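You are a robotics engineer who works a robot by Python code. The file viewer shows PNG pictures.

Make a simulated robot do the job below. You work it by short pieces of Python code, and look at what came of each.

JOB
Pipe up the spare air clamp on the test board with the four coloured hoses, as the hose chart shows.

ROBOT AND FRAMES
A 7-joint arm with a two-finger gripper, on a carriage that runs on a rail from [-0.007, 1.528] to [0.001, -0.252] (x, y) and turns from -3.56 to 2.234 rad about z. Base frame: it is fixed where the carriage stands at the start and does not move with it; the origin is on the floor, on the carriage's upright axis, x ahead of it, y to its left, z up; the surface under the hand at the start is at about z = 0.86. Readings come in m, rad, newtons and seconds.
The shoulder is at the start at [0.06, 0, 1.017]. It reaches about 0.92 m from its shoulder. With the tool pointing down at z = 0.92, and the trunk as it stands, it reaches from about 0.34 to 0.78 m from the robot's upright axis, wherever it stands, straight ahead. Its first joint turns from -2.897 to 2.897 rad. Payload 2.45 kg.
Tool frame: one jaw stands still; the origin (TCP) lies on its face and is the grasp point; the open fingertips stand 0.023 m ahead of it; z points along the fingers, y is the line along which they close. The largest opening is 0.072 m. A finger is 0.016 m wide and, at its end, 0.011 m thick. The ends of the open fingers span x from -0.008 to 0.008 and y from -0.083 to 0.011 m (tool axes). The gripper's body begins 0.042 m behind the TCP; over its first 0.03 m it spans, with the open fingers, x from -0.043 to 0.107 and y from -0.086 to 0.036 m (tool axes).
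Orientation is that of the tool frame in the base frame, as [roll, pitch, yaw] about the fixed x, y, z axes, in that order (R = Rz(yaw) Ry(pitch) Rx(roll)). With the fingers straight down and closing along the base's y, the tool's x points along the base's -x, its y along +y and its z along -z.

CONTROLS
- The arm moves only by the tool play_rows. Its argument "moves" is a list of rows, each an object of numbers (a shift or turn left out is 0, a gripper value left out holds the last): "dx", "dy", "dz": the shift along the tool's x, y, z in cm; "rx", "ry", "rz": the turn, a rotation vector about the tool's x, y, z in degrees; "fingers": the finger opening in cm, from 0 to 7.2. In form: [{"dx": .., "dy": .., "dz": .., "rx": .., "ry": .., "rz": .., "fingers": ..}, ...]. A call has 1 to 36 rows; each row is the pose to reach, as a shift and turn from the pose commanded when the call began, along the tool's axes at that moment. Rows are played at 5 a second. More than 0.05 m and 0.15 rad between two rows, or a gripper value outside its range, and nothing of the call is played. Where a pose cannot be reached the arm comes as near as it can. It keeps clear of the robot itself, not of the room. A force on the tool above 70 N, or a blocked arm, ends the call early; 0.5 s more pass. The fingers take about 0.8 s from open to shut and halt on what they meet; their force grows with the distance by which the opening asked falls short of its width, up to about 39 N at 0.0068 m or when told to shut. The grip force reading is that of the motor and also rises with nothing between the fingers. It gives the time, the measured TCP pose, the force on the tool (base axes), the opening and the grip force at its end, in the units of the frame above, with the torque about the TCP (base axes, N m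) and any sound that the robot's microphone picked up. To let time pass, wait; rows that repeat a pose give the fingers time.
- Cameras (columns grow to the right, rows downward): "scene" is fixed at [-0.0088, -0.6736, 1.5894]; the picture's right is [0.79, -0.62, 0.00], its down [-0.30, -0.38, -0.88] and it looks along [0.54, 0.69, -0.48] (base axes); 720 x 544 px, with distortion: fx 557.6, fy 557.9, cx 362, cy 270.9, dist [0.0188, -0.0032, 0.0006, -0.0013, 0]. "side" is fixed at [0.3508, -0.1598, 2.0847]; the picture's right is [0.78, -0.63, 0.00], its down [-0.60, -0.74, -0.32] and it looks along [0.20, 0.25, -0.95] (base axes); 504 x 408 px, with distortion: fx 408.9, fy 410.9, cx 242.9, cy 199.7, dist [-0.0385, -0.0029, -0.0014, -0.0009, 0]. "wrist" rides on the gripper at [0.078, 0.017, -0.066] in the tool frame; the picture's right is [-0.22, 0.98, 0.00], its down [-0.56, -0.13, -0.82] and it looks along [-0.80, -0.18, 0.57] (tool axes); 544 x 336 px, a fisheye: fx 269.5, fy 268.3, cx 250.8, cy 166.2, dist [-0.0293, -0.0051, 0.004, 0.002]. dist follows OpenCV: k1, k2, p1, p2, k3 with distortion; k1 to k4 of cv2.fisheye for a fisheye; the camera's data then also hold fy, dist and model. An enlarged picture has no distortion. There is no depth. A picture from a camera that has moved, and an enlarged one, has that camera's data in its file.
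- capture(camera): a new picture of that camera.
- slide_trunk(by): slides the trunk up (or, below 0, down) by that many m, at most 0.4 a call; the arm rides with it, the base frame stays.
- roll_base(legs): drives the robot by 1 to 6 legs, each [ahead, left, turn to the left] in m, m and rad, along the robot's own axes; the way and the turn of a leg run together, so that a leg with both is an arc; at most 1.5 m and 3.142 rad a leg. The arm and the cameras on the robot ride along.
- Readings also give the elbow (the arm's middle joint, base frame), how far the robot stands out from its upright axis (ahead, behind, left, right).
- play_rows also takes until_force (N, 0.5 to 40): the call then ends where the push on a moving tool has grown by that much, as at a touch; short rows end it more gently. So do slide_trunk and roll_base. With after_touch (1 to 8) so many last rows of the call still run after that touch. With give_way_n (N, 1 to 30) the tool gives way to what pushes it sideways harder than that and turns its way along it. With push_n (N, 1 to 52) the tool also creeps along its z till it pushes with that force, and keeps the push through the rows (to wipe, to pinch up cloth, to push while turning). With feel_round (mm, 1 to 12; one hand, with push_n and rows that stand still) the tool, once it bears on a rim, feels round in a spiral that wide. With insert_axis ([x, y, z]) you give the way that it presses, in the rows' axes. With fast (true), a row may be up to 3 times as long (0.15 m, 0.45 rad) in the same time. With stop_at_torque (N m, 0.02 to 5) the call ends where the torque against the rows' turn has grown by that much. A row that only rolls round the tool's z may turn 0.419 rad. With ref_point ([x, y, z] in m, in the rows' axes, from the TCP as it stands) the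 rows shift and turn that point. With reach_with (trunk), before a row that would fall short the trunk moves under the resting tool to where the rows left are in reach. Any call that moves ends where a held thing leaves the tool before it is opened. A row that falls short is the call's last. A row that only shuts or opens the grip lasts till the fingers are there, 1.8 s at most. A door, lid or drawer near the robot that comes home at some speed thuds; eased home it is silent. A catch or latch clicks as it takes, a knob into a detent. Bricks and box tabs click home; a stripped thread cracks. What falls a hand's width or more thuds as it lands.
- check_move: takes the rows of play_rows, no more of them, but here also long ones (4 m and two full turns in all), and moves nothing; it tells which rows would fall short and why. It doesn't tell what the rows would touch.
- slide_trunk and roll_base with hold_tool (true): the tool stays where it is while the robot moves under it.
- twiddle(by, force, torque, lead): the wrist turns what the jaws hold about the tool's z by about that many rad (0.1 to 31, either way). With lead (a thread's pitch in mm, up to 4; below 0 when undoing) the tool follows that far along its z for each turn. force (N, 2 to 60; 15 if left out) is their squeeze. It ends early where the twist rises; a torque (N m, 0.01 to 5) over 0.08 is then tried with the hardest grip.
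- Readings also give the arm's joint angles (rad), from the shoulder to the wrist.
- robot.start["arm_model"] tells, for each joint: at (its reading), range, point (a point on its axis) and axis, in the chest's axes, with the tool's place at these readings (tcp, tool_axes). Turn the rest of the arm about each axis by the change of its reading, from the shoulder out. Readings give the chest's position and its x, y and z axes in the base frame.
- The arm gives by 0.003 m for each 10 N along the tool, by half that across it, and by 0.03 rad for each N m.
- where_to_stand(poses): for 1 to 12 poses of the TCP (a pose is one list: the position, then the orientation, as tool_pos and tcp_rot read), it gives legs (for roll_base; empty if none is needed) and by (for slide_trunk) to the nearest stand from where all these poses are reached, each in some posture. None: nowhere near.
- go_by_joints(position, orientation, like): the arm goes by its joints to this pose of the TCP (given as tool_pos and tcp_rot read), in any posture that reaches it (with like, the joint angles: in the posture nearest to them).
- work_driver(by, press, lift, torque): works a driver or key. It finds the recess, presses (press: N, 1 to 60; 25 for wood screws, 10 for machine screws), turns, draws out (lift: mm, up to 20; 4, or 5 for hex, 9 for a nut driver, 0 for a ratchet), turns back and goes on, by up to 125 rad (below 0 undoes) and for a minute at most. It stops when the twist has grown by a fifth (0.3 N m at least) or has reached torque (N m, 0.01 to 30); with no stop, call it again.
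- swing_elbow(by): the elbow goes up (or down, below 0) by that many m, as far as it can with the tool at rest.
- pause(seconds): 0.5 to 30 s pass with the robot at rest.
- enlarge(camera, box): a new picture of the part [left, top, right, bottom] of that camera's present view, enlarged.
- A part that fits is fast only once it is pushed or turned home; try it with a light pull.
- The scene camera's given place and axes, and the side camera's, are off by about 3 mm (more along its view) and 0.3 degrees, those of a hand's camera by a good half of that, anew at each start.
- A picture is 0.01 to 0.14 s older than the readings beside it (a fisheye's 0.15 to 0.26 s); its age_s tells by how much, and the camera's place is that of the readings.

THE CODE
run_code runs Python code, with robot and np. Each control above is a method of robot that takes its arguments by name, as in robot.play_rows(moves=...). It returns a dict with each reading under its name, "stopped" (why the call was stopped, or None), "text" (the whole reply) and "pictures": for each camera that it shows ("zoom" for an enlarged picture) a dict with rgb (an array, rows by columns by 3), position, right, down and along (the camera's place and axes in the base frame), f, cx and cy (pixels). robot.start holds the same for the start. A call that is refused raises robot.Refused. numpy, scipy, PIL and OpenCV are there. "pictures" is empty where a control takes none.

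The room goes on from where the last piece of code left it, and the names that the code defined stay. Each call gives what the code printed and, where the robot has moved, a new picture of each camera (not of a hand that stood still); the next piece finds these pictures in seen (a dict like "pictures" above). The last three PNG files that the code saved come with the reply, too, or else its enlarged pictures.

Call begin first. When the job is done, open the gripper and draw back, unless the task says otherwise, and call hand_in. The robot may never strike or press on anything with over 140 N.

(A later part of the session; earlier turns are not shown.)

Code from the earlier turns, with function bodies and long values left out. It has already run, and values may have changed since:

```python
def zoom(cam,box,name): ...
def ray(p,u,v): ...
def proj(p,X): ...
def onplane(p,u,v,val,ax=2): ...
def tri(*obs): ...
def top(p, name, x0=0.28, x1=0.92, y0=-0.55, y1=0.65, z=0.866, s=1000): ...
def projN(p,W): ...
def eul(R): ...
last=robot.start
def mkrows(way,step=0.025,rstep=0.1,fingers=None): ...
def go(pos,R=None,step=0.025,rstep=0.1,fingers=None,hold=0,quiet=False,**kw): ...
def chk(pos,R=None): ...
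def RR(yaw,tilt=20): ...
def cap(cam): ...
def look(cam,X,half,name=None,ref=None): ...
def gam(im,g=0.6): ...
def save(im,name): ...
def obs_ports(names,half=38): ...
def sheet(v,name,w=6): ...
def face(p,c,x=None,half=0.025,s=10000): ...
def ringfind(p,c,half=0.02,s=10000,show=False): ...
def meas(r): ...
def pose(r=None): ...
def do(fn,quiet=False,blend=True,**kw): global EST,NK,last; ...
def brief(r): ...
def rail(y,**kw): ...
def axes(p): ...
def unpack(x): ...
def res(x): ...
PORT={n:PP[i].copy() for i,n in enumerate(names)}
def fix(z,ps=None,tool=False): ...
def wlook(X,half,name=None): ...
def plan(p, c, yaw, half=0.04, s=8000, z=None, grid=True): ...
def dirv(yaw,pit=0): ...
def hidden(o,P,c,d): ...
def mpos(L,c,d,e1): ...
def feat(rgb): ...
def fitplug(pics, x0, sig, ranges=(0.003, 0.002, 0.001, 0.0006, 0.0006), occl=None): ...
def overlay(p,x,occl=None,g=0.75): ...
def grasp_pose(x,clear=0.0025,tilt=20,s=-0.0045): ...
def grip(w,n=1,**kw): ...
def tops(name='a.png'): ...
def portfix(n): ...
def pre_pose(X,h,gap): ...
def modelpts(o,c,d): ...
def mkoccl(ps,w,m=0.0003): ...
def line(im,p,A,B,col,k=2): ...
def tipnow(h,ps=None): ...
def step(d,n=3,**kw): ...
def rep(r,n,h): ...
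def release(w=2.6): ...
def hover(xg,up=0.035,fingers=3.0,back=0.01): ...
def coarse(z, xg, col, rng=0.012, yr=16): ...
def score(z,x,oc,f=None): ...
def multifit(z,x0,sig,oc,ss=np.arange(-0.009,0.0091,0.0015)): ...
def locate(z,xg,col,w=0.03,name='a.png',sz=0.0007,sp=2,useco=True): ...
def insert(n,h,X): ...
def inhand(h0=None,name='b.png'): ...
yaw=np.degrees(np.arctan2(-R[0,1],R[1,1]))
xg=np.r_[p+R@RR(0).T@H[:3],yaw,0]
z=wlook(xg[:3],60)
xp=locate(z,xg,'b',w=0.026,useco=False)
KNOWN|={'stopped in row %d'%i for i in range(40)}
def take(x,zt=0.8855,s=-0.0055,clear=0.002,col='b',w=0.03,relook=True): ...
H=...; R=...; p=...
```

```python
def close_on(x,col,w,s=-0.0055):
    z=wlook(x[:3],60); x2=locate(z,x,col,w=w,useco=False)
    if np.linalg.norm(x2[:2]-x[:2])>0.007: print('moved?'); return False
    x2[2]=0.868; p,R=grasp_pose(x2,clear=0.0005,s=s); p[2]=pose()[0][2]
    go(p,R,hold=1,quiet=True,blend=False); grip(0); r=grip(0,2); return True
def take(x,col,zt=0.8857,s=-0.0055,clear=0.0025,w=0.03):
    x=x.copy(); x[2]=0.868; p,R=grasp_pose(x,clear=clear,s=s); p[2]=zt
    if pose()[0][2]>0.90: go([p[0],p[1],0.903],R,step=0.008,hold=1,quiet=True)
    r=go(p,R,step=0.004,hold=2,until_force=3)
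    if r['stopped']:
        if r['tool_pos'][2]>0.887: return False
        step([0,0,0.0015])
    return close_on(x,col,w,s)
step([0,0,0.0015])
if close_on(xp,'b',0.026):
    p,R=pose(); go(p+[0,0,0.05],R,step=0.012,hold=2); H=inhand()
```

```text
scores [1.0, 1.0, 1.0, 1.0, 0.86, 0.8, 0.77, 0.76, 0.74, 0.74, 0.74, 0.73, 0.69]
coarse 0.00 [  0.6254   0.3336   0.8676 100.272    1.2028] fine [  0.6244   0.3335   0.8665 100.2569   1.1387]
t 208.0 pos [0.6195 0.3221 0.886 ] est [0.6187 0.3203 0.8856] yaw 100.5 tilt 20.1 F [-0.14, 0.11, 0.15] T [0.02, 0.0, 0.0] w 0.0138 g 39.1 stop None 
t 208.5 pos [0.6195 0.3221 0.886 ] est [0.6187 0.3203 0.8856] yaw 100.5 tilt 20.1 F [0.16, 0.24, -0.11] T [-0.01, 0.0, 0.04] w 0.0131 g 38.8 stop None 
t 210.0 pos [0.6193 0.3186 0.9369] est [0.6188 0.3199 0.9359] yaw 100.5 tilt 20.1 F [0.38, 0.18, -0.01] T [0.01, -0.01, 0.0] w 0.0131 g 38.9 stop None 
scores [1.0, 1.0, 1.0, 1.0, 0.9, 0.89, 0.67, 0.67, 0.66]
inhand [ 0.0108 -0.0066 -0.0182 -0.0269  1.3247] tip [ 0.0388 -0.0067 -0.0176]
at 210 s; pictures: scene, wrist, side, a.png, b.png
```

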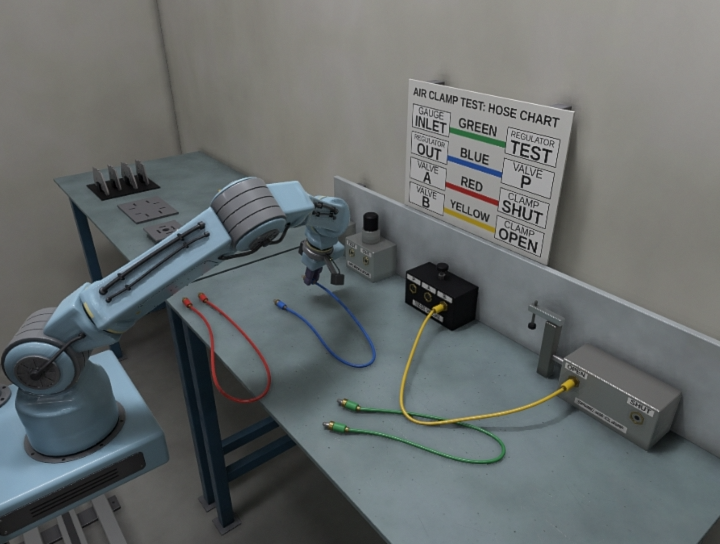

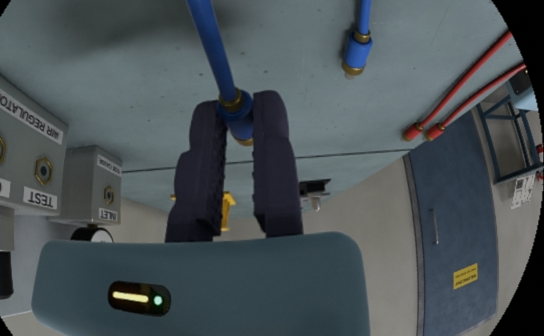

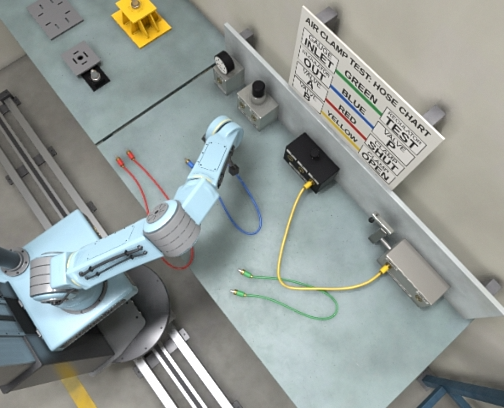

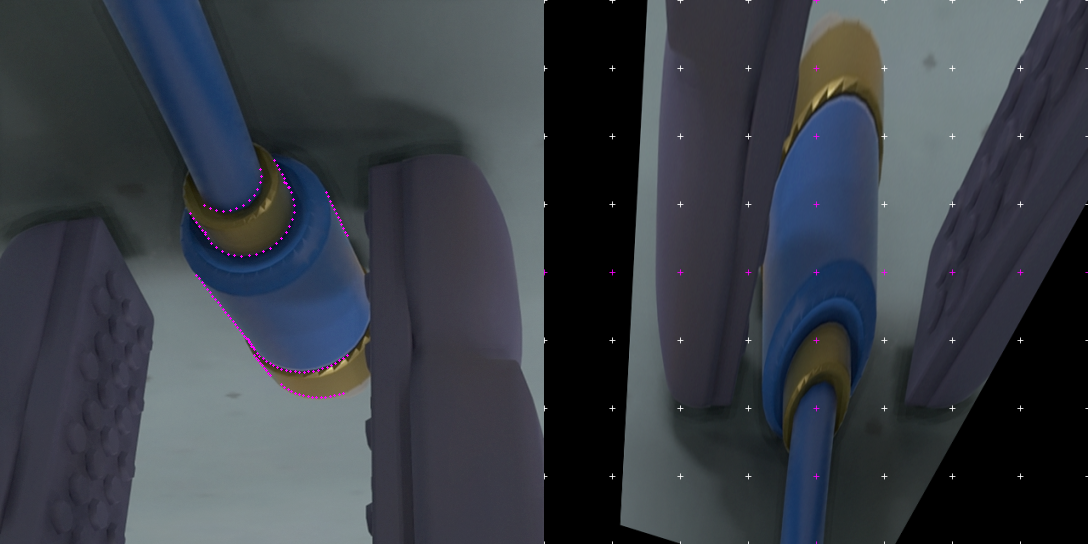

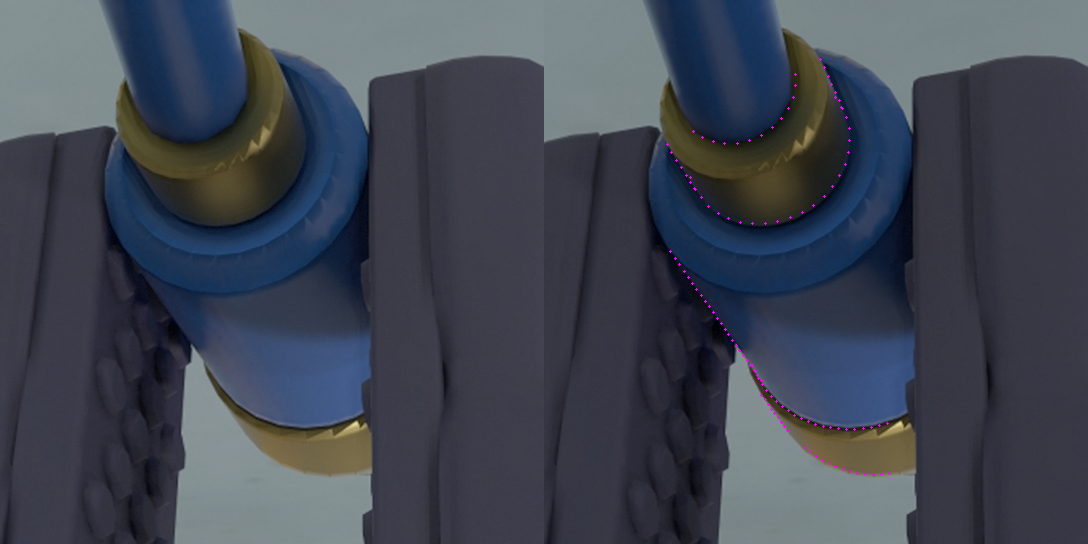

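```python
def approach(n,h):
    p,R=pre_pose(PORT[n],h,0.012); Xs=[]; vs=[]
    go(p+[0,0,0.055],R,step=0.015,hold=1,quiet=True)
    for dz in (0.05,0.046,0.043):
        go(p+[0,0,dz],R,step=0.015,hold=2,quiet=True); X,s,v=portfix(n); vs.append(v)
        if s>0.3: Xs.append(X-pose()[0])
        if s>0.3: Xs[-1]=X
    save(np.hstack(vs),'a.png'); h=inhand(h)
    return h,(np.mean(Xs[-2:],0) if Xs else None)
go([0.68,0.29,0.99],RR(55),step=0.015,rstep=0.07)
go([0.72,0.21,1.0],RR(10),step=0.015,rstep=0.07)
H,X=approach('P',H)
```

```text
t 212.9 pos [0.6825 0.2916 0.9908] est [0.6813 0.2908 0.9904] yaw 55.2 tilt 20.1 F [0.1, 0.3, 0.0] T [0.01, 0.02, 0.01] w 0.0131 g 39.3 stop None 
t 215.6 pos [0.7191 0.2093 1.0004] est [0.7195 0.2097 1.0002] yaw 9.8 tilt 20.2 F [0.5, -0.2, -0.3] T [-0.03, 0.0, -0.01] w 0.0131 g 38.6 stop None 
port P seen-offset mm [ 0.   -0.55  0.55] score 0.78
port P seen-offset mm [ 0.   -0.25  0.55] score 0.78
port P seen-offset mm [ 0.   -0.15  0.95] score 0.70
scores [0.96, 0.96, 0.96, 0.96, 0.96]
inhand [ 0.0117 -0.0068 -0.0186  0.0845  1.2988] tip [ 0.0397 -0.0068 -0.0179]
at 220 s; pictures: scene, wrist, side, a.png, b.png
```

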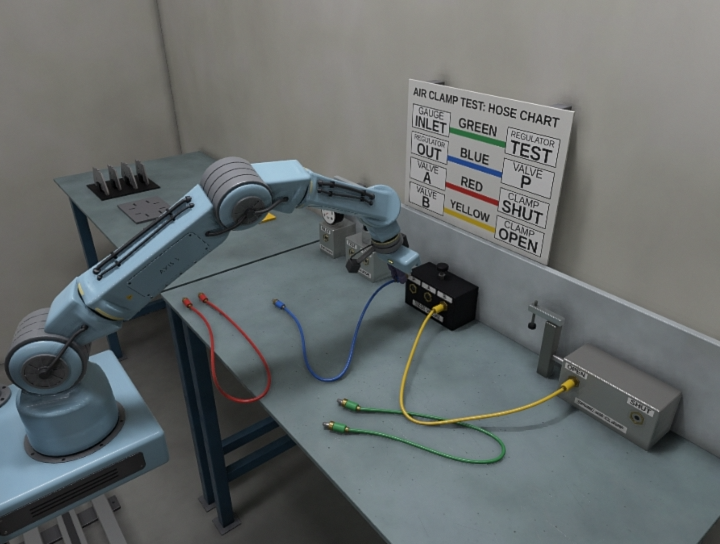

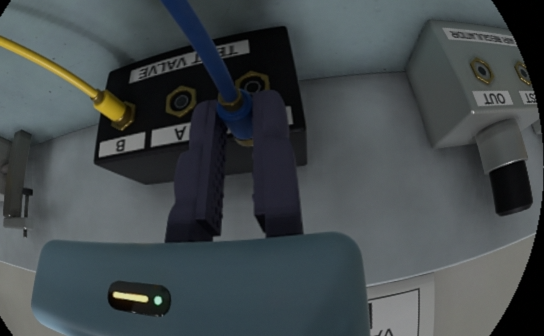

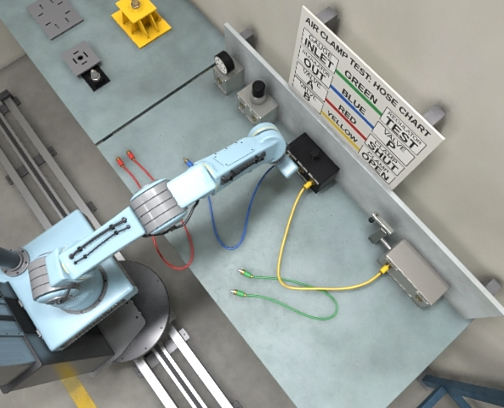

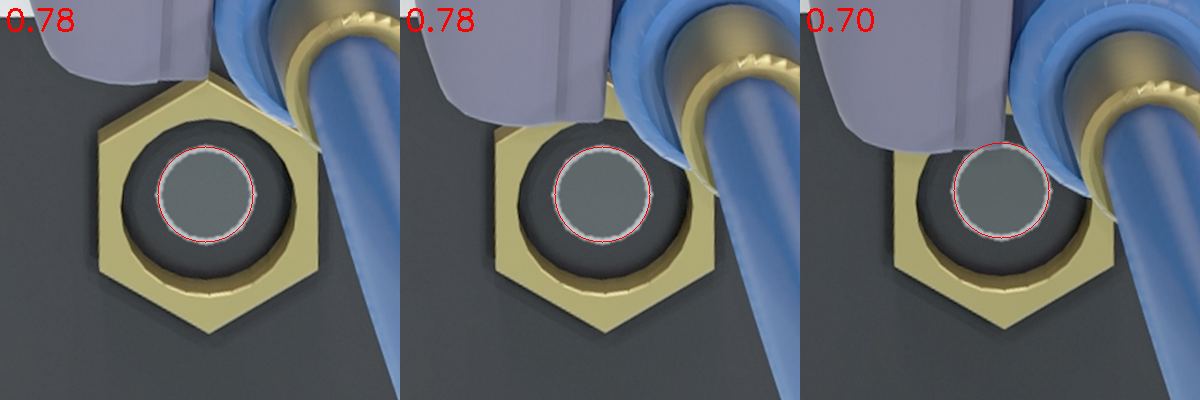

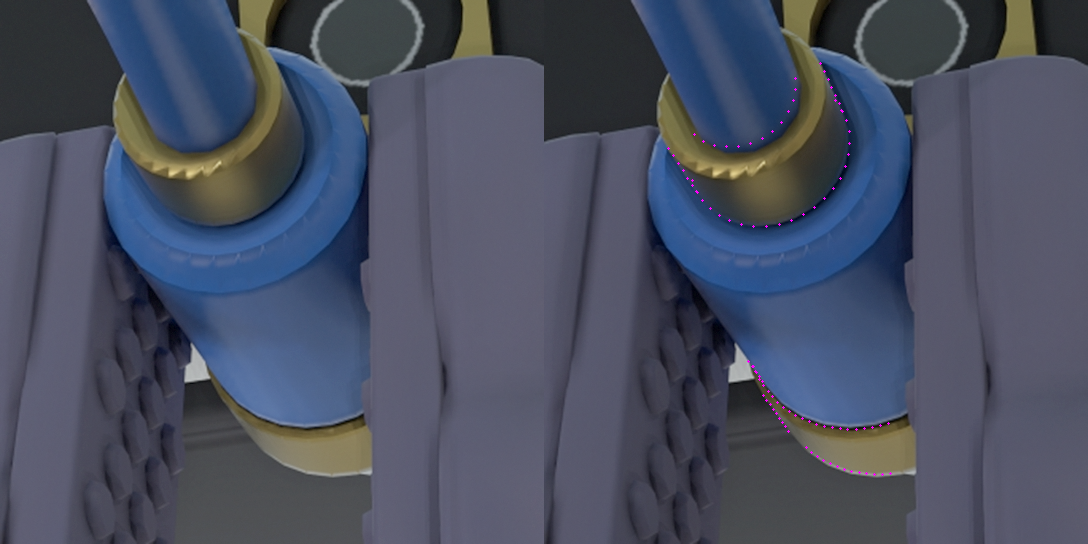

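```python
ok=insert('P',H,X-[0,0,0.0003])
if ok:
    release(); go([0.66,0.25,1.05],RR(50),fingers=3.0)
    look('scene',PORT['P']+[-0.012,0,0.0],25,'b.png'); tops()
```

```text
t 222.2 pos [0.7552 0.1577 0.933 ] est [0.7553 0.1579 0.9342] yaw 0.2 tilt 18.7 F [0.58, -0.35, -0.35] T [0.02, -0.01, -0.05] w 0.0131 g 38.9 stop None 
cmd depth -0.5 meas [-0.1 -0.6  1.3] F [0.07, 0.46, -0.35] T [-0.01, -0.01, 0.02] w 0.0131 None {}
cmd depth 1.0 meas [ 0.8 -1.1  2.2] F [0.28, -0.06, -0.29] T [0.01, 0.01, 0.01] w 0.0131 None {}
cmd depth 2.5 meas [ 3.7  0.3 -0.6] F [-0.59, 0.58, -0.43] T [0.01, -0.01, 0.01] w 0.0131 None {}
cmd depth 4.0 meas [ 4.2  0.3 -0.6] F [-1.51, 1.42, -0.41] T [0.02, 0.03, 0.01] w 0.0131 None {}
cmd depth 5.5 meas [ 4.   0.6 -0. ] F [-3.58, 0.59, -0.06] T [-0.02, -0.04, -0.01] w 0.0131 None {}
cmd depth 7.0 meas [ 4.1 -0.5 -0.2] F [-5.39, 1.04, 0.53] T [0.05, 0.08, -0.01] w 0.0131 None {}
cmd depth 8.5 meas [ 6.   0.7 -0. ] F [-4.01, 0.16, 0.47] T [-0.01, 0.05, -0.02] w 0.0131 None {}
cmd depth 10.0 meas [7.6 0.2 0.6] F [-8.11, 0.7, 1.65] T [0.03, 0.08, -0.04] w 0.0131 None {}
cmd depth 11.5 meas [ 9.  -0.8 -0.3] F [-11.05, 0.1, 0.5] T [0.0, 0.18, -0.06] w 0.0131 None {}
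cmd depth 13.0 meas [9.  0.4 0.3] F [-13.96, 1.21, 1.33] T [0.0, 0.2, -0.04] w 0.0131 None {}
cmd depth 14.5 meas [9.2 0.5 0.2] F [-14.85, 1.22, 1.33] T [0.0, 0.22, -0.03] w 0.0131 None {}
cmd depth 16.0 meas [11.8 -0.3  0.2] F [-12.08, 2.26, 1.13] T [0.03, 0.21, -0.01] w 0.0131 None {}
cmd depth 17.5 meas [11.4  0.  -0.7] F [-11.63, 1.94, -0.34] T [0.03, 0.22, -0.01] w 0.0131 None {'heard': 'snap'}
cmd depth 19.0 meas [13.8  0.2  0.1] F [-13.87, -0.04, 1.41] T [0.0, 0.16, -0.1] w 0.0131 None {}
cmd depth 20.5 meas [13.7  0.2 -0. ] F [-18.09, 0.58, 2.21] T [0.02, 0.19, -0.06] w 0.0131 None {}
cmd depth 22.0 meas [13.8  0.2 -0.2] F [-21.82, 0.49, 2.06] T [-0.01, 0.29, -0.13] w 0.0131 None {}
cmd depth 19.5 meas [13.9  0.2 -0.2] F [-18.22, -0.04, 1.74] T [-0.02, 0.23, -0.07] w 0.0131 None {}
cmd depth 17.0 meas [13.9  0.2 -0.1] F [-10.73, -0.45, 1.29] T [0.0, 0.21, -0.06] w 0.0131 None {}
cmd depth 14.5 meas [13.9  0.2 -0.1] F [-2.22, -0.95, -0.5] T [0.02, 0.12, -0.04] w 0.0131 None {}
cmd depth 13.5 meas [13.9  0.3 -0.1] F [0.19, -2.63, -0.56] T [-0.02, 0.05, -0.04] w 0.0131 None {}
cmd depth 12.5 meas [14.4  1.6 -0.9] F [6.93, -1.86, -1.87] T [-0.02, -0.03, -0.02] w 0.0131 None {}
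cmd depth 14.2 meas [14.4  1.6 -0.9] F [2.53, -1.71, -0.17] T [-0.05, -0.02, -0.06] w 0.0131 None {}
cmd depth 14.9 meas [14.4  1.7 -0.9] F [-0.4, -0.58, -0.35] T [-0.04, -0.04, -0.04] w 0.0131 None {}
snap True held True
t 239.7 pos [0.7718 0.1603 0.9329] est [0.7722 0.1577 0.9343] yaw 0.3 tilt 18.7 F [0.09, 0.53, -0.04] T [0.03, -0.01, 0.02] w 0.0266 g 0.2 stop None 
t 242.6 pos [0.733  0.162  1.0084] est [0.7334 0.161  1.009 ] yaw 0.3 tilt 18.7 F [-0.2, 0.6, -0.3] T [0.01, 0.01, -0.02] w 0.0266 g 0.0 stop None 
t 244.8 pos [0.6606 0.251  1.0499] est [0.6603 0.2505 1.0499] yaw 49.9 tilt 19.7 F [0.6, -0.8, -0.3] T [0.02, 0.0, 0.0] w 0.0306 g 0.2 stop None
at 245 s; pictures: scene, wrist, side, b.png, a.png
```

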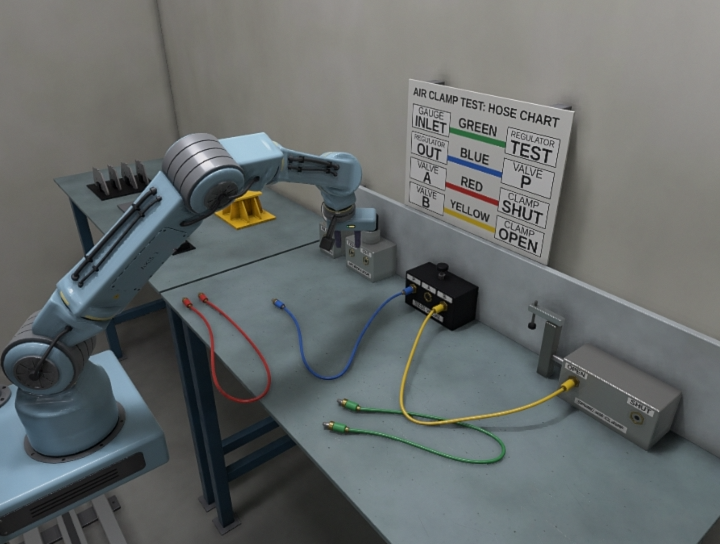

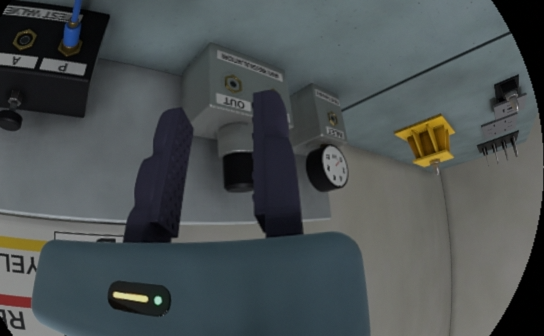

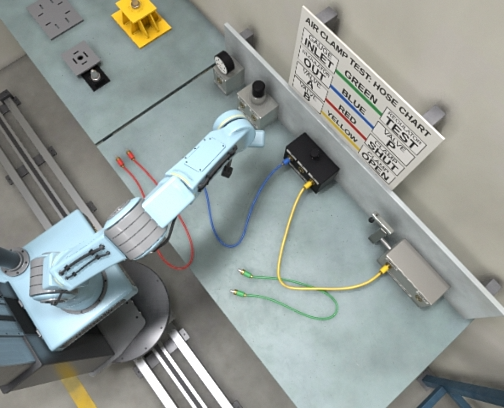

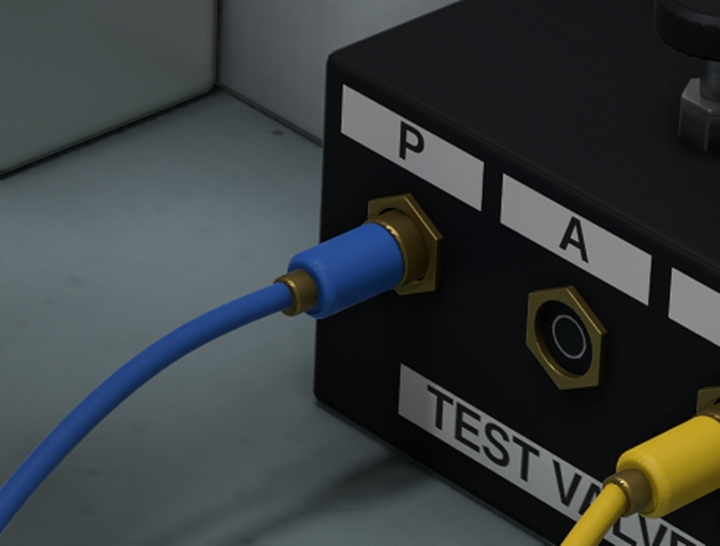

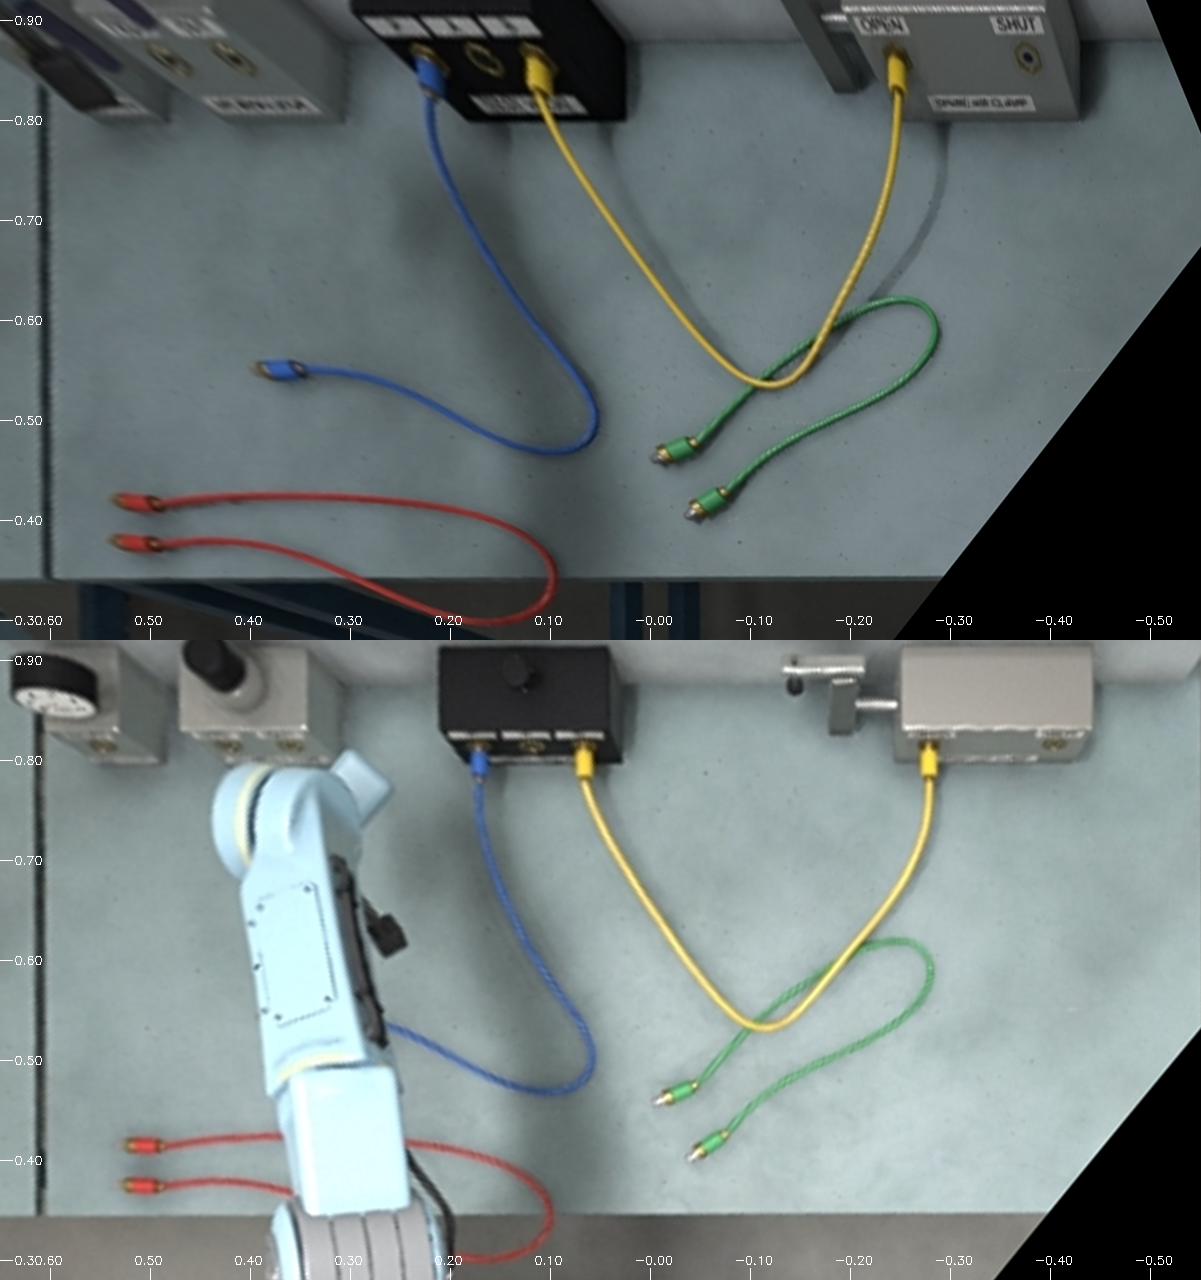

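```python
xg=np.array([0.547,0.359,0.868,90,0]); z=hover(xg,up=0.03,back=0.0); xp=locate(z,xg,'b')
if np.linalg.norm(xp[:2]-xg[:2])<0.012 and take(xp,'b'):
    p,R=pose(); go(p+[0,0,0.05],R,step=0.012,hold=2); H=inhand()
```

```text
t 248.1 pos [0.536  0.3481 0.9146] est [0.5365 0.3481 0.9151] yaw 90.0 tilt 19.9 F [0.17, -0.15, -0.45] T [0.02, -0.02, -0.02] w 0.0306 g 0.1 stop None 
scores [1.0, 1.0, 1.0, 1.0, 1.0, 0.85, 0.76, 0.73, 0.73, 0.73, 0.63, 0.62, 0.62]
coarse 0.88 [ 0.547  0.354  0.868 98.     0.   ] fine [ 0.5468  0.3563  0.868  94.6639 -0.7233]
t 250.7 pos [0.5367 0.3442 0.885 ] est [0.5375 0.3438 0.8855] yaw 94.3 tilt 19.9 F [0.09, -0.06, 0.08] T [0.02, -0.01, 0.04] w 0.0306 g 0.0 stop None 
scores [1.0, 1.0, 1.0, 1.0, 0.98, 0.9, 0.9, 0.89, 0.74, 0.73, 0.73, 0.67, 0.66]
coarse 0.00 [ 0.5468  0.3563  0.868  94.6639 -0.7233] fine [ 0.5475  0.3553  0.8682 95.6546  1.1925]
t 252.3 pos [0.5411 0.3424 0.8855] est [0.5407 0.3427 0.8855] yaw 95.9 tilt 20.0 F [-0.07, 0.09, -0.09] T [0.01, 0.0, -0.03] w 0.0131 g 38.0 stop None 
t 252.8 pos [0.541  0.3424 0.8855] est [0.5407 0.3427 0.8855] yaw 95.9 tilt 20.0 F [0.22, 0.37, 0.29] T [0.01, -0.02, -0.03] w 0.0131 g 38.5 stop None 
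t 254.3 pos [0.5398 0.3421 0.9362] est [0.5405 0.3426 0.9357] yaw 95.9 tilt 20.0 F [-0.21, 0.0, -0.1] T [0.01, -0.02, -0.01] w 0.0131 g 39.1 stop None 
scores [1.0, 1.0, 1.0, 1.0, 0.9, 0.68, 0.67, 0.61, 0.58]
inhand [ 0.0158 -0.0067 -0.0176  0.2109  1.005 ] tip [ 0.0438 -0.0066 -0.0171]
at 254 s; pictures: scene, wrist, side, a.png, b.png
```

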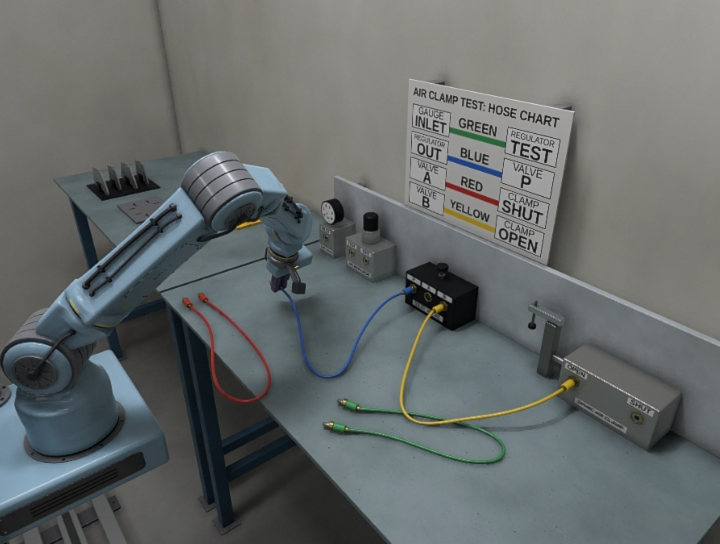

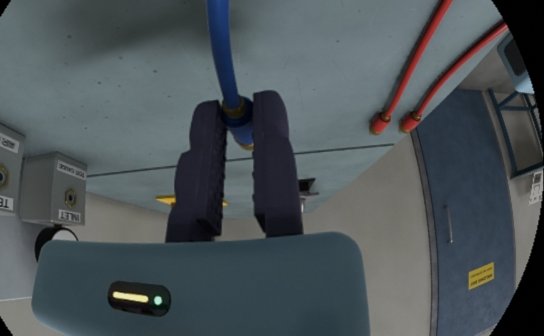

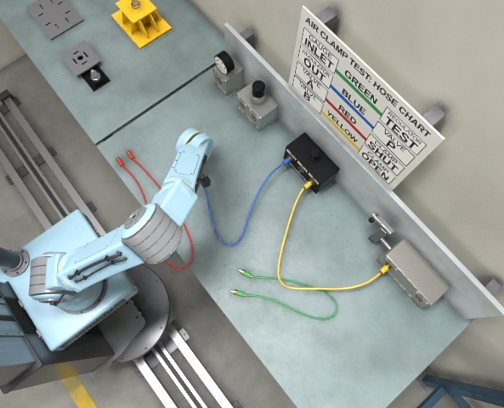

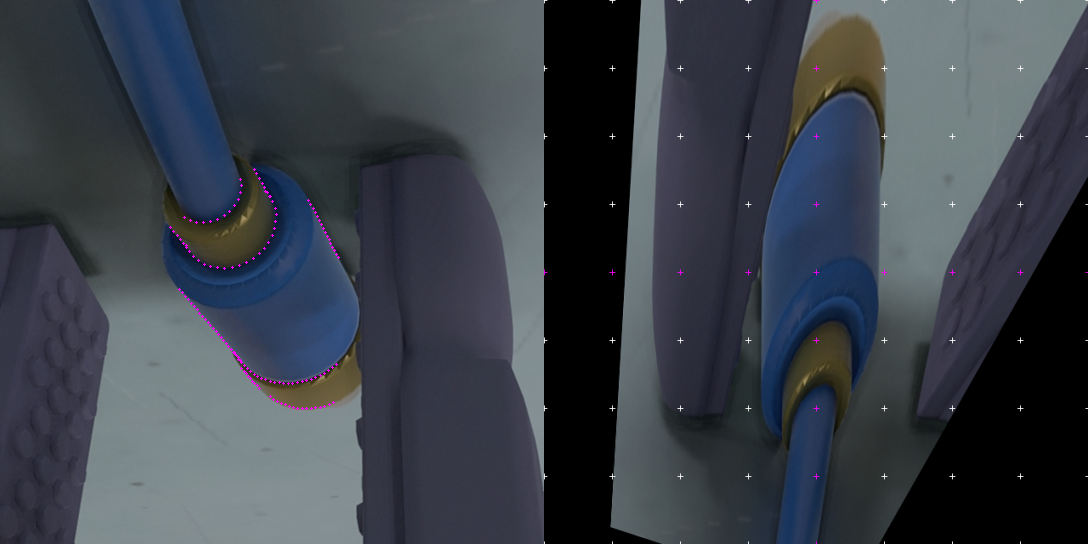

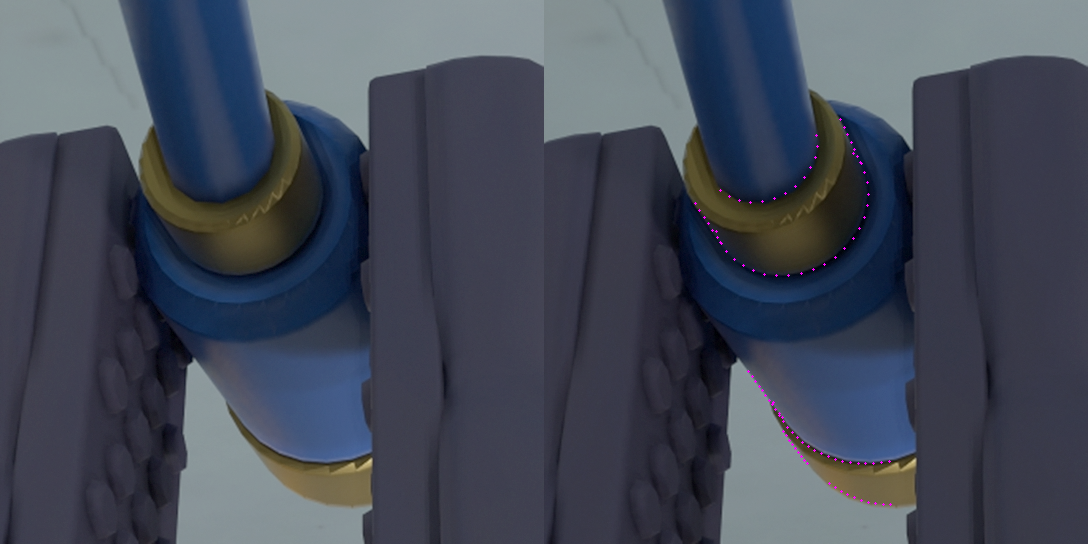

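```python
go([0.62,0.36,0.98],RR(55),step=0.015,rstep=0.07)
go([0.71,0.345,0.99],RR(5),step=0.015,rstep=0.07)
H,X=approach('OUT',H)
```

```text
t 256.9 pos [0.6216 0.3593 0.9797] est [0.6208 0.3597 0.9798] yaw 55.1 tilt 19.9 F [-0.5, 0.7, -0.8] T [0.0, 0.0, 0.01] w 0.0131 g 38.9 stop None 
t 259.8 pos [0.7101 0.344  0.9908] est [0.7101 0.3445 0.9904] yaw 5.0 tilt 20.3 F [0.6, -0.5, -0.9] T [0.04, -0.02, 0.01] w 0.0131 g 38.6 stop None 
port OUT seen-offset mm [0.   0.25 0.35] score 0.50
port OUT seen-offset mm [0.   0.95 0.15] score 0.51
port OUT seen-offset mm [0.   0.25 0.95] score 0.37
scores [0.98, 0.98, 0.98, 0.98, 0.97]
inhand [ 0.0163 -0.0068 -0.0179  0.3308  1.1353] tip [ 0.0443 -0.0066 -0.0173]
at 263 s; pictures: scene, wrist, side, a.png, b.png
```

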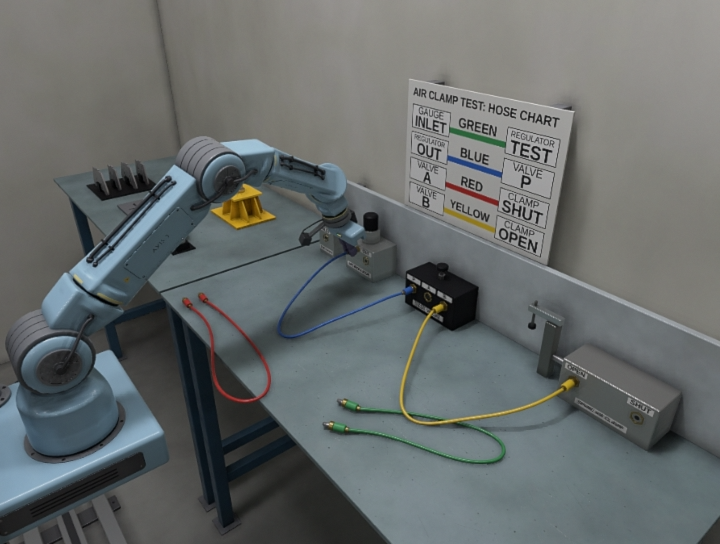

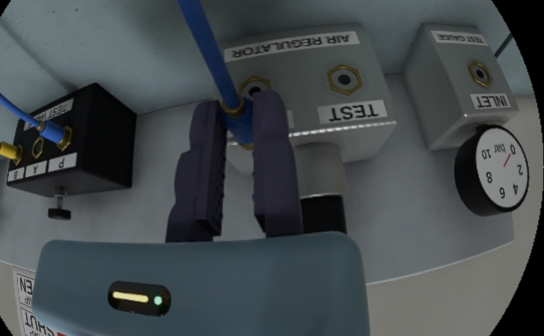

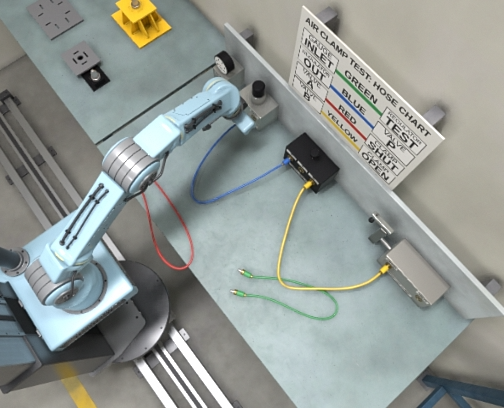

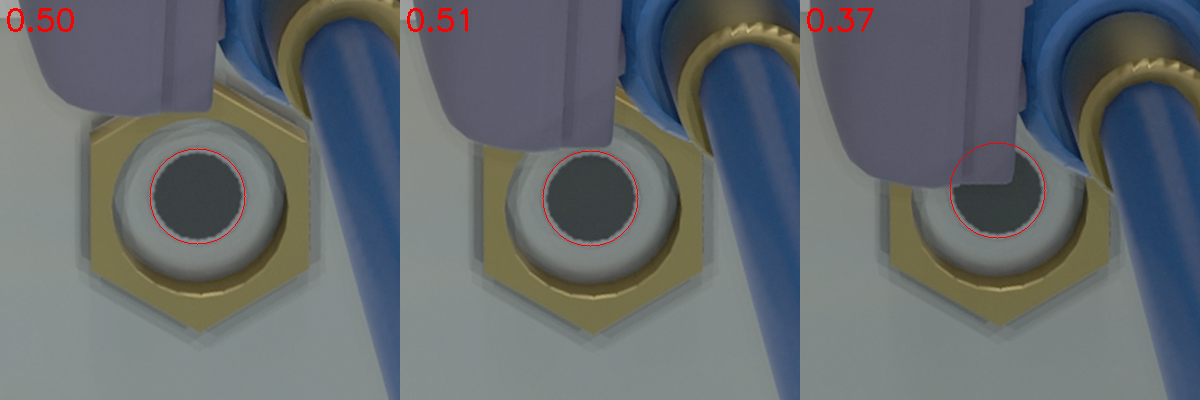

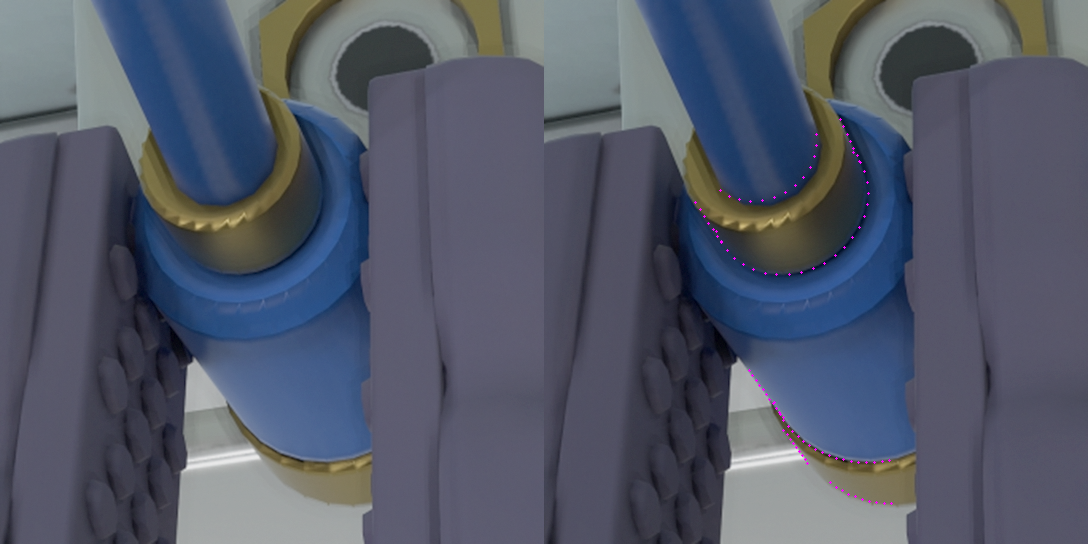

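```python
ok=insert('OUT',H,X-[0,0,0.0003])
if ok:
    release(); go([0.62,0.30,1.08],RR(50),fingers=3.0)
    look('scene',PORT['OUT']+[-0.012,0,0.0],25,'b.png'); tops()
```

```text
t 265.3 pos [0.7501 0.3378 0.9337] est [0.7501 0.3384 0.9334] yaw 0.7 tilt 18.7 F [0.0, -0.14, -0.41] T [0.01, -0.03, 0.01] w 0.0131 g 39.0 stop None 
cmd depth -0.5 meas [-1.   1.2 -0.6] F [-0.06, -0.3, -0.36] T [0.02, 0.03, 0.0] w 0.0131 None {}
cmd depth 1.0 meas [ 0.5  0.6 -0.4] F [0.33, -0.11, -0.65] T [0.02, 0.0, 0.03] w 0.0131 None {}
cmd depth 2.5 meas [ 2.7  0.4 -0.6] F [0.42, -0.33, -0.45] T [-0.01, -0.01, 0.01] w 0.0131 None {}
cmd depth 4.0 meas [ 3.3  0.2 -0.5] F [-0.91, 0.15, 0.13] T [0.03, -0.03, 0.03] w 0.0131 None {}
cmd depth 5.5 meas [3.3 0.2 0.9] F [-3.62, -0.72, 0.79] T [-0.01, -0.04, -0.02] w 0.0131 None {}
cmd depth 7.0 meas [ 4.5 -1.2  0.3] F [-5.29, -1.79, 0.14] T [0.02, 0.08, -0.09] w 0.0131 None {}
cmd depth 8.5 meas [7.5 0.3 0.5] F [-4.04, -0.88, -0.09] T [0.01, 0.08, -0.02] w 0.0131 None {}
cmd depth 10.0 meas [ 8.4  0.5 -0.8] F [-7.05, -1.33, 1.72] T [-0.02, 0.04, -0.08] w 0.0131 None {}
cmd depth 11.5 meas [ 8.6  0.4 -0.8] F [-7.76, -0.46, 0.72] T [-0.05, 0.14, -0.04] w 0.0131 None {}
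cmd depth 13.0 meas [8.8 0.4 0.4] F [-11.88, -1.06, 0.29] T [-0.04, 0.2, -0.15] w 0.0131 None {}
cmd depth 14.5 meas [9.3 0.4 0.4] F [-13.91, -1.12, 0.36] T [-0.03, 0.24, -0.11] w 0.0131 None {}
cmd depth 16.0 meas [12.7 -0.5  1.1] F [-12.33, -0.71, 0.23] T [-0.03, 0.16, -0.07] w 0.0131 None {}
cmd depth 17.5 meas [13.8 -0.6 -0. ] F [-12.14, -0.06, -0.54] T [-0.04, 0.2, -0.11] w 0.0131 None {'heard': 'snap'}
cmd depth 19.0 meas [13.9 -0.6 -0.1] F [-17.82, -0.39, 0.04] T [0.01, 0.27, -0.1] w 0.0131 None {}
cmd depth 20.5 meas [15.4  0.3 -0.1] F [-20.98, -0.97, -0.09] T [-0.02, 0.36, -0.19] w 0.0137 None {}
cmd depth 18.0 meas [15.4  0.1 -0. ] F [-13.46, 0.27, -0.7] T [0.02, 0.27, -0.07] w 0.0132 None {}
cmd depth 15.5 meas [15.4  0.3  0.1] F [-2.58, 1.13, -1.14] T [0.0, 0.15, -0.04] w 0.0132 None {}
cmd depth 14.5 meas [15.3  0.3 -1.2] F [0.25, 0.57, -0.36] T [-0.02, 0.09, -0.03] w 0.0132 None {}
cmd depth 13.5 meas [15.3  0.3 -1.2] F [0.22, -0.01, -0.42] T [0.03, 0.05, -0.01] w 0.0132 None {}
cmd depth 12.5 meas [15.3  0.2 -1.2] F [4.4, -0.07, 0.1] T [0.0, -0.05, 0.04] w 0.0132 None {}
cmd depth 11.5 meas [15.3  0.2 -1.1] F [8.7, 1.09, -0.43] T [0.0, -0.11, 0.1] w 0.0132 None {}
cmd depth 13.7 meas [15.2  0.3 -1.2] F [2.29, -0.46, 0.73] T [0.01, -0.07, 0.02] w 0.0132 None {}
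cmd depth 14.2 meas [15.2  0.3 -1.3] F [0.07, -0.66, 0.66] T [-0.04, -0.05, -0.01] w 0.0132 None {}
snap True held True
t 282.5 pos [0.7671 0.3382 0.9318] est [0.7663 0.3384 0.9337] yaw 0.7 tilt 19.0 F [0.01, 0.54, 0.2] T [0.05, -0.01, 0.03] w 0.0265 g 0.2 stop None 
t 285.4 pos [0.7284 0.3414 1.0107] est [0.7285 0.3411 1.0087] yaw 0.5 tilt 19.1 F [-0.3, 0.5, -0.3] T [-0.03, 0.01, 0.01] w 0.0265 g 0.2 stop None 
t 287.6 pos [0.6224 0.2998 1.0806] est [0.6212 0.2999 1.0803] yaw 49.9 tilt 19.5 F [0.3, -0.4, -0.3] T [-0.02, 0.02, 0.02] w 0.0305 g 0.0 stop None
at 288 s; pictures: scene, wrist, side, b.png, a.png
```

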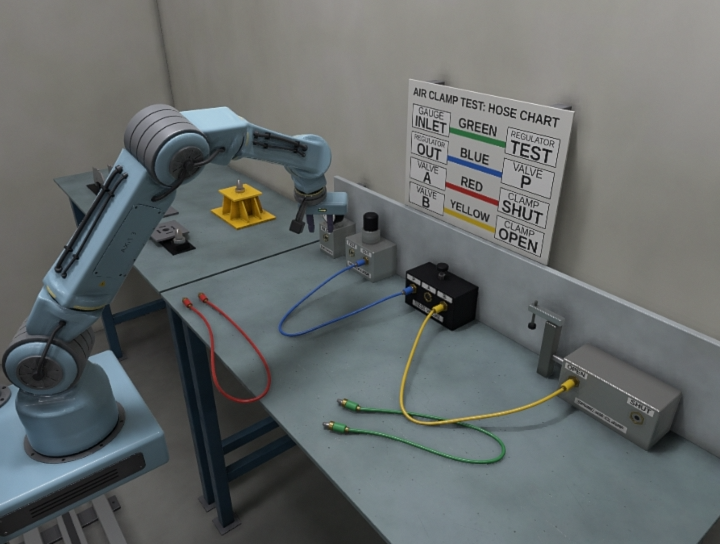

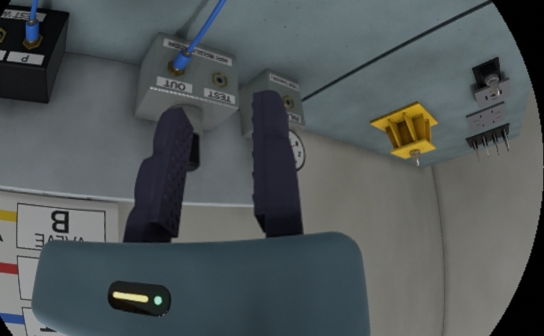

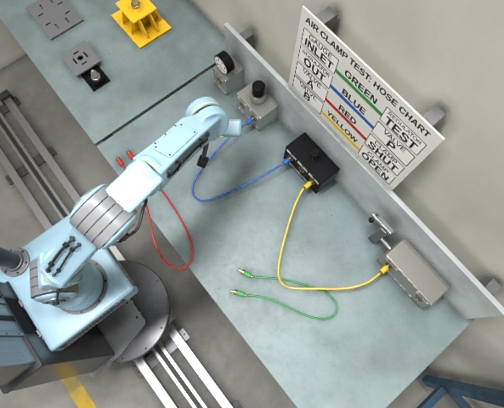

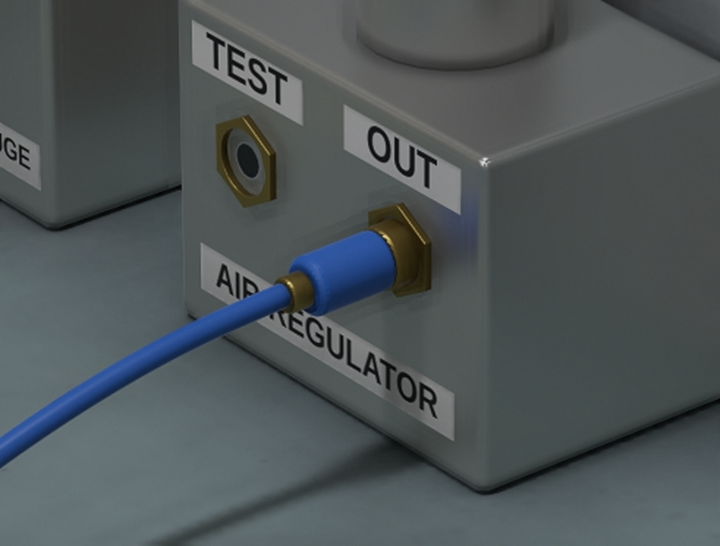

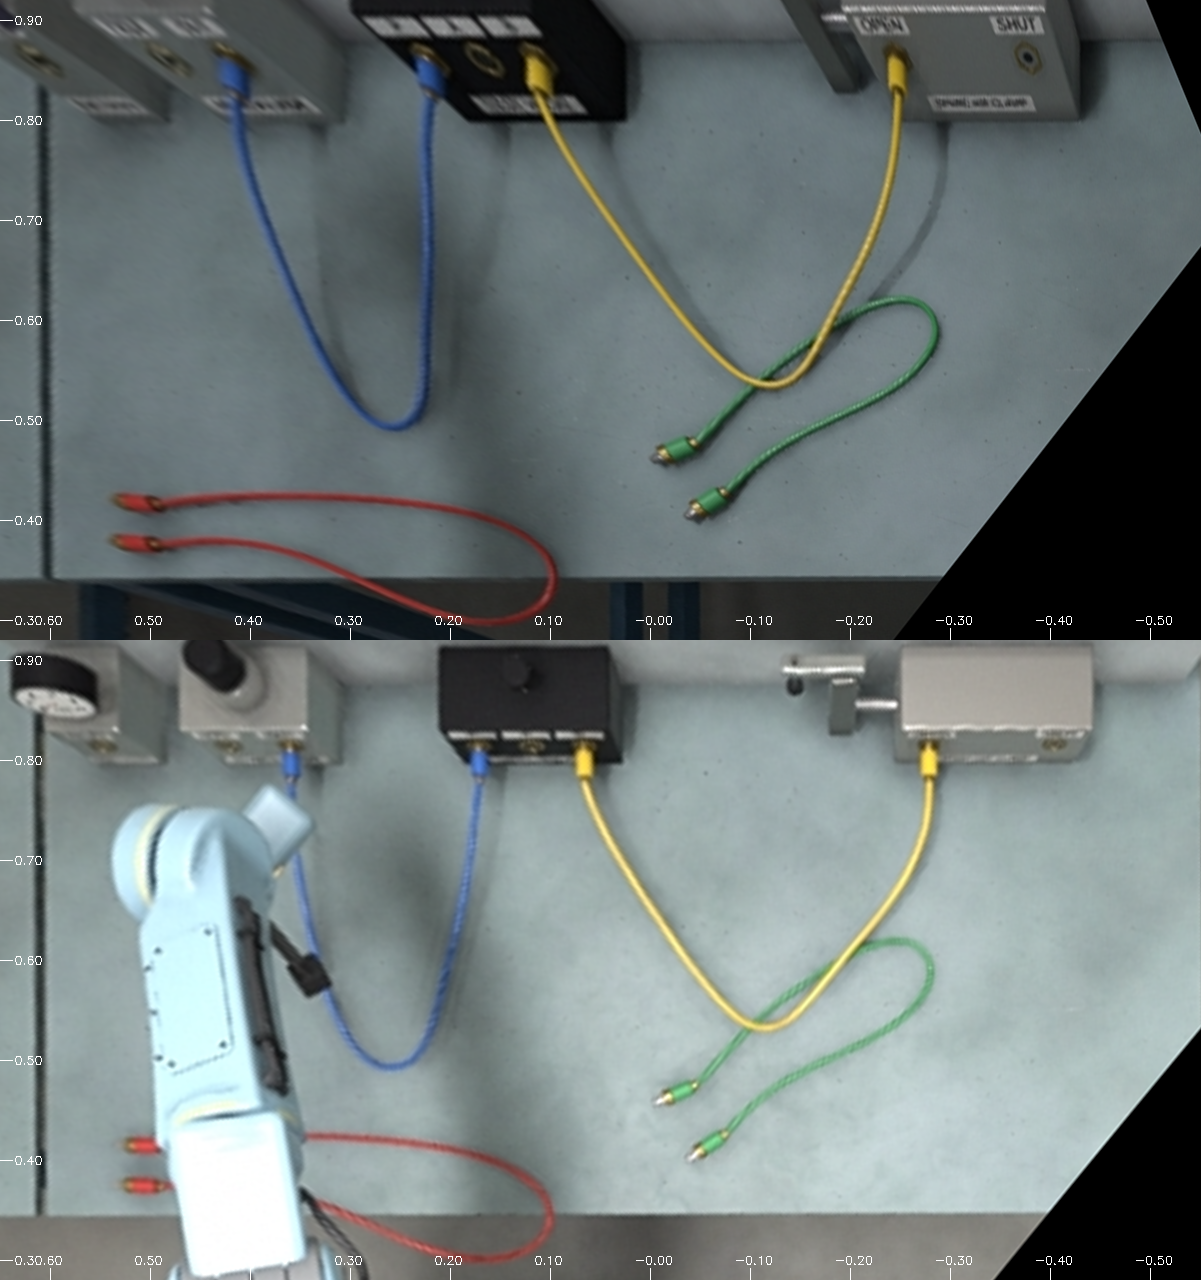

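```python
go([0.55,0.30,1.08],RR(95),fingers=3.0)
rail(-0.08)
xg=np.array([0.467,-0.031,0.868,110,0]); z=hover(xg,up=0.03,back=0.0); xp=locate(z,xg,'g')
print(last['joint angles'],last['elbow'])
```

```text
t 289.7 pos [0.5481 0.3002 1.0797] est [0.5494 0.3001 1.0799] yaw 95.1 tilt 20.1 F [0.0, 0.5, -0.5] T [-0.02, -0.02, 0.0] w 0.0305 g 0.0 stop None 
t 292.1 pos [ 0.549  -0.0259  1.0801] est [ 0.549  -0.0259  1.0801] yaw 95.3 tilt 20.1 F [0.7, 0.1, -0.8] T [-0.01, -0.01, 0.0] w 0.0305 g 0.0 stop None 
base [0.0005, -0.0758, -0.004]
t 295.0 pos [ 0.4604 -0.0475  0.9155] est [ 0.4609 -0.0461  0.9155] yaw 110.1 tilt 20.1 F [-0.04, 0.01, -0.47] T [0.0, 0.02, -0.02] w 0.0305 g 0.0 stop None 
scores [1.0, 1.0, 1.0, 0.99, 0.96, 0.75, 0.74, 0.73, 0.73, 0.66, 0.6, 0.6, 0.6]
coarse 0.99 [  0.47   -0.034   0.868 114.      0.   ] fine [  0.4694  -0.0324   0.8673 113.9629   1.0791]
[0.768, 0.728, 0.946, 2.121, -0.583, 0.794, -1.751] [0.2878, -0.2512, 1.3045]
at 295 s; pictures: scene, wrist, side, a.png
```

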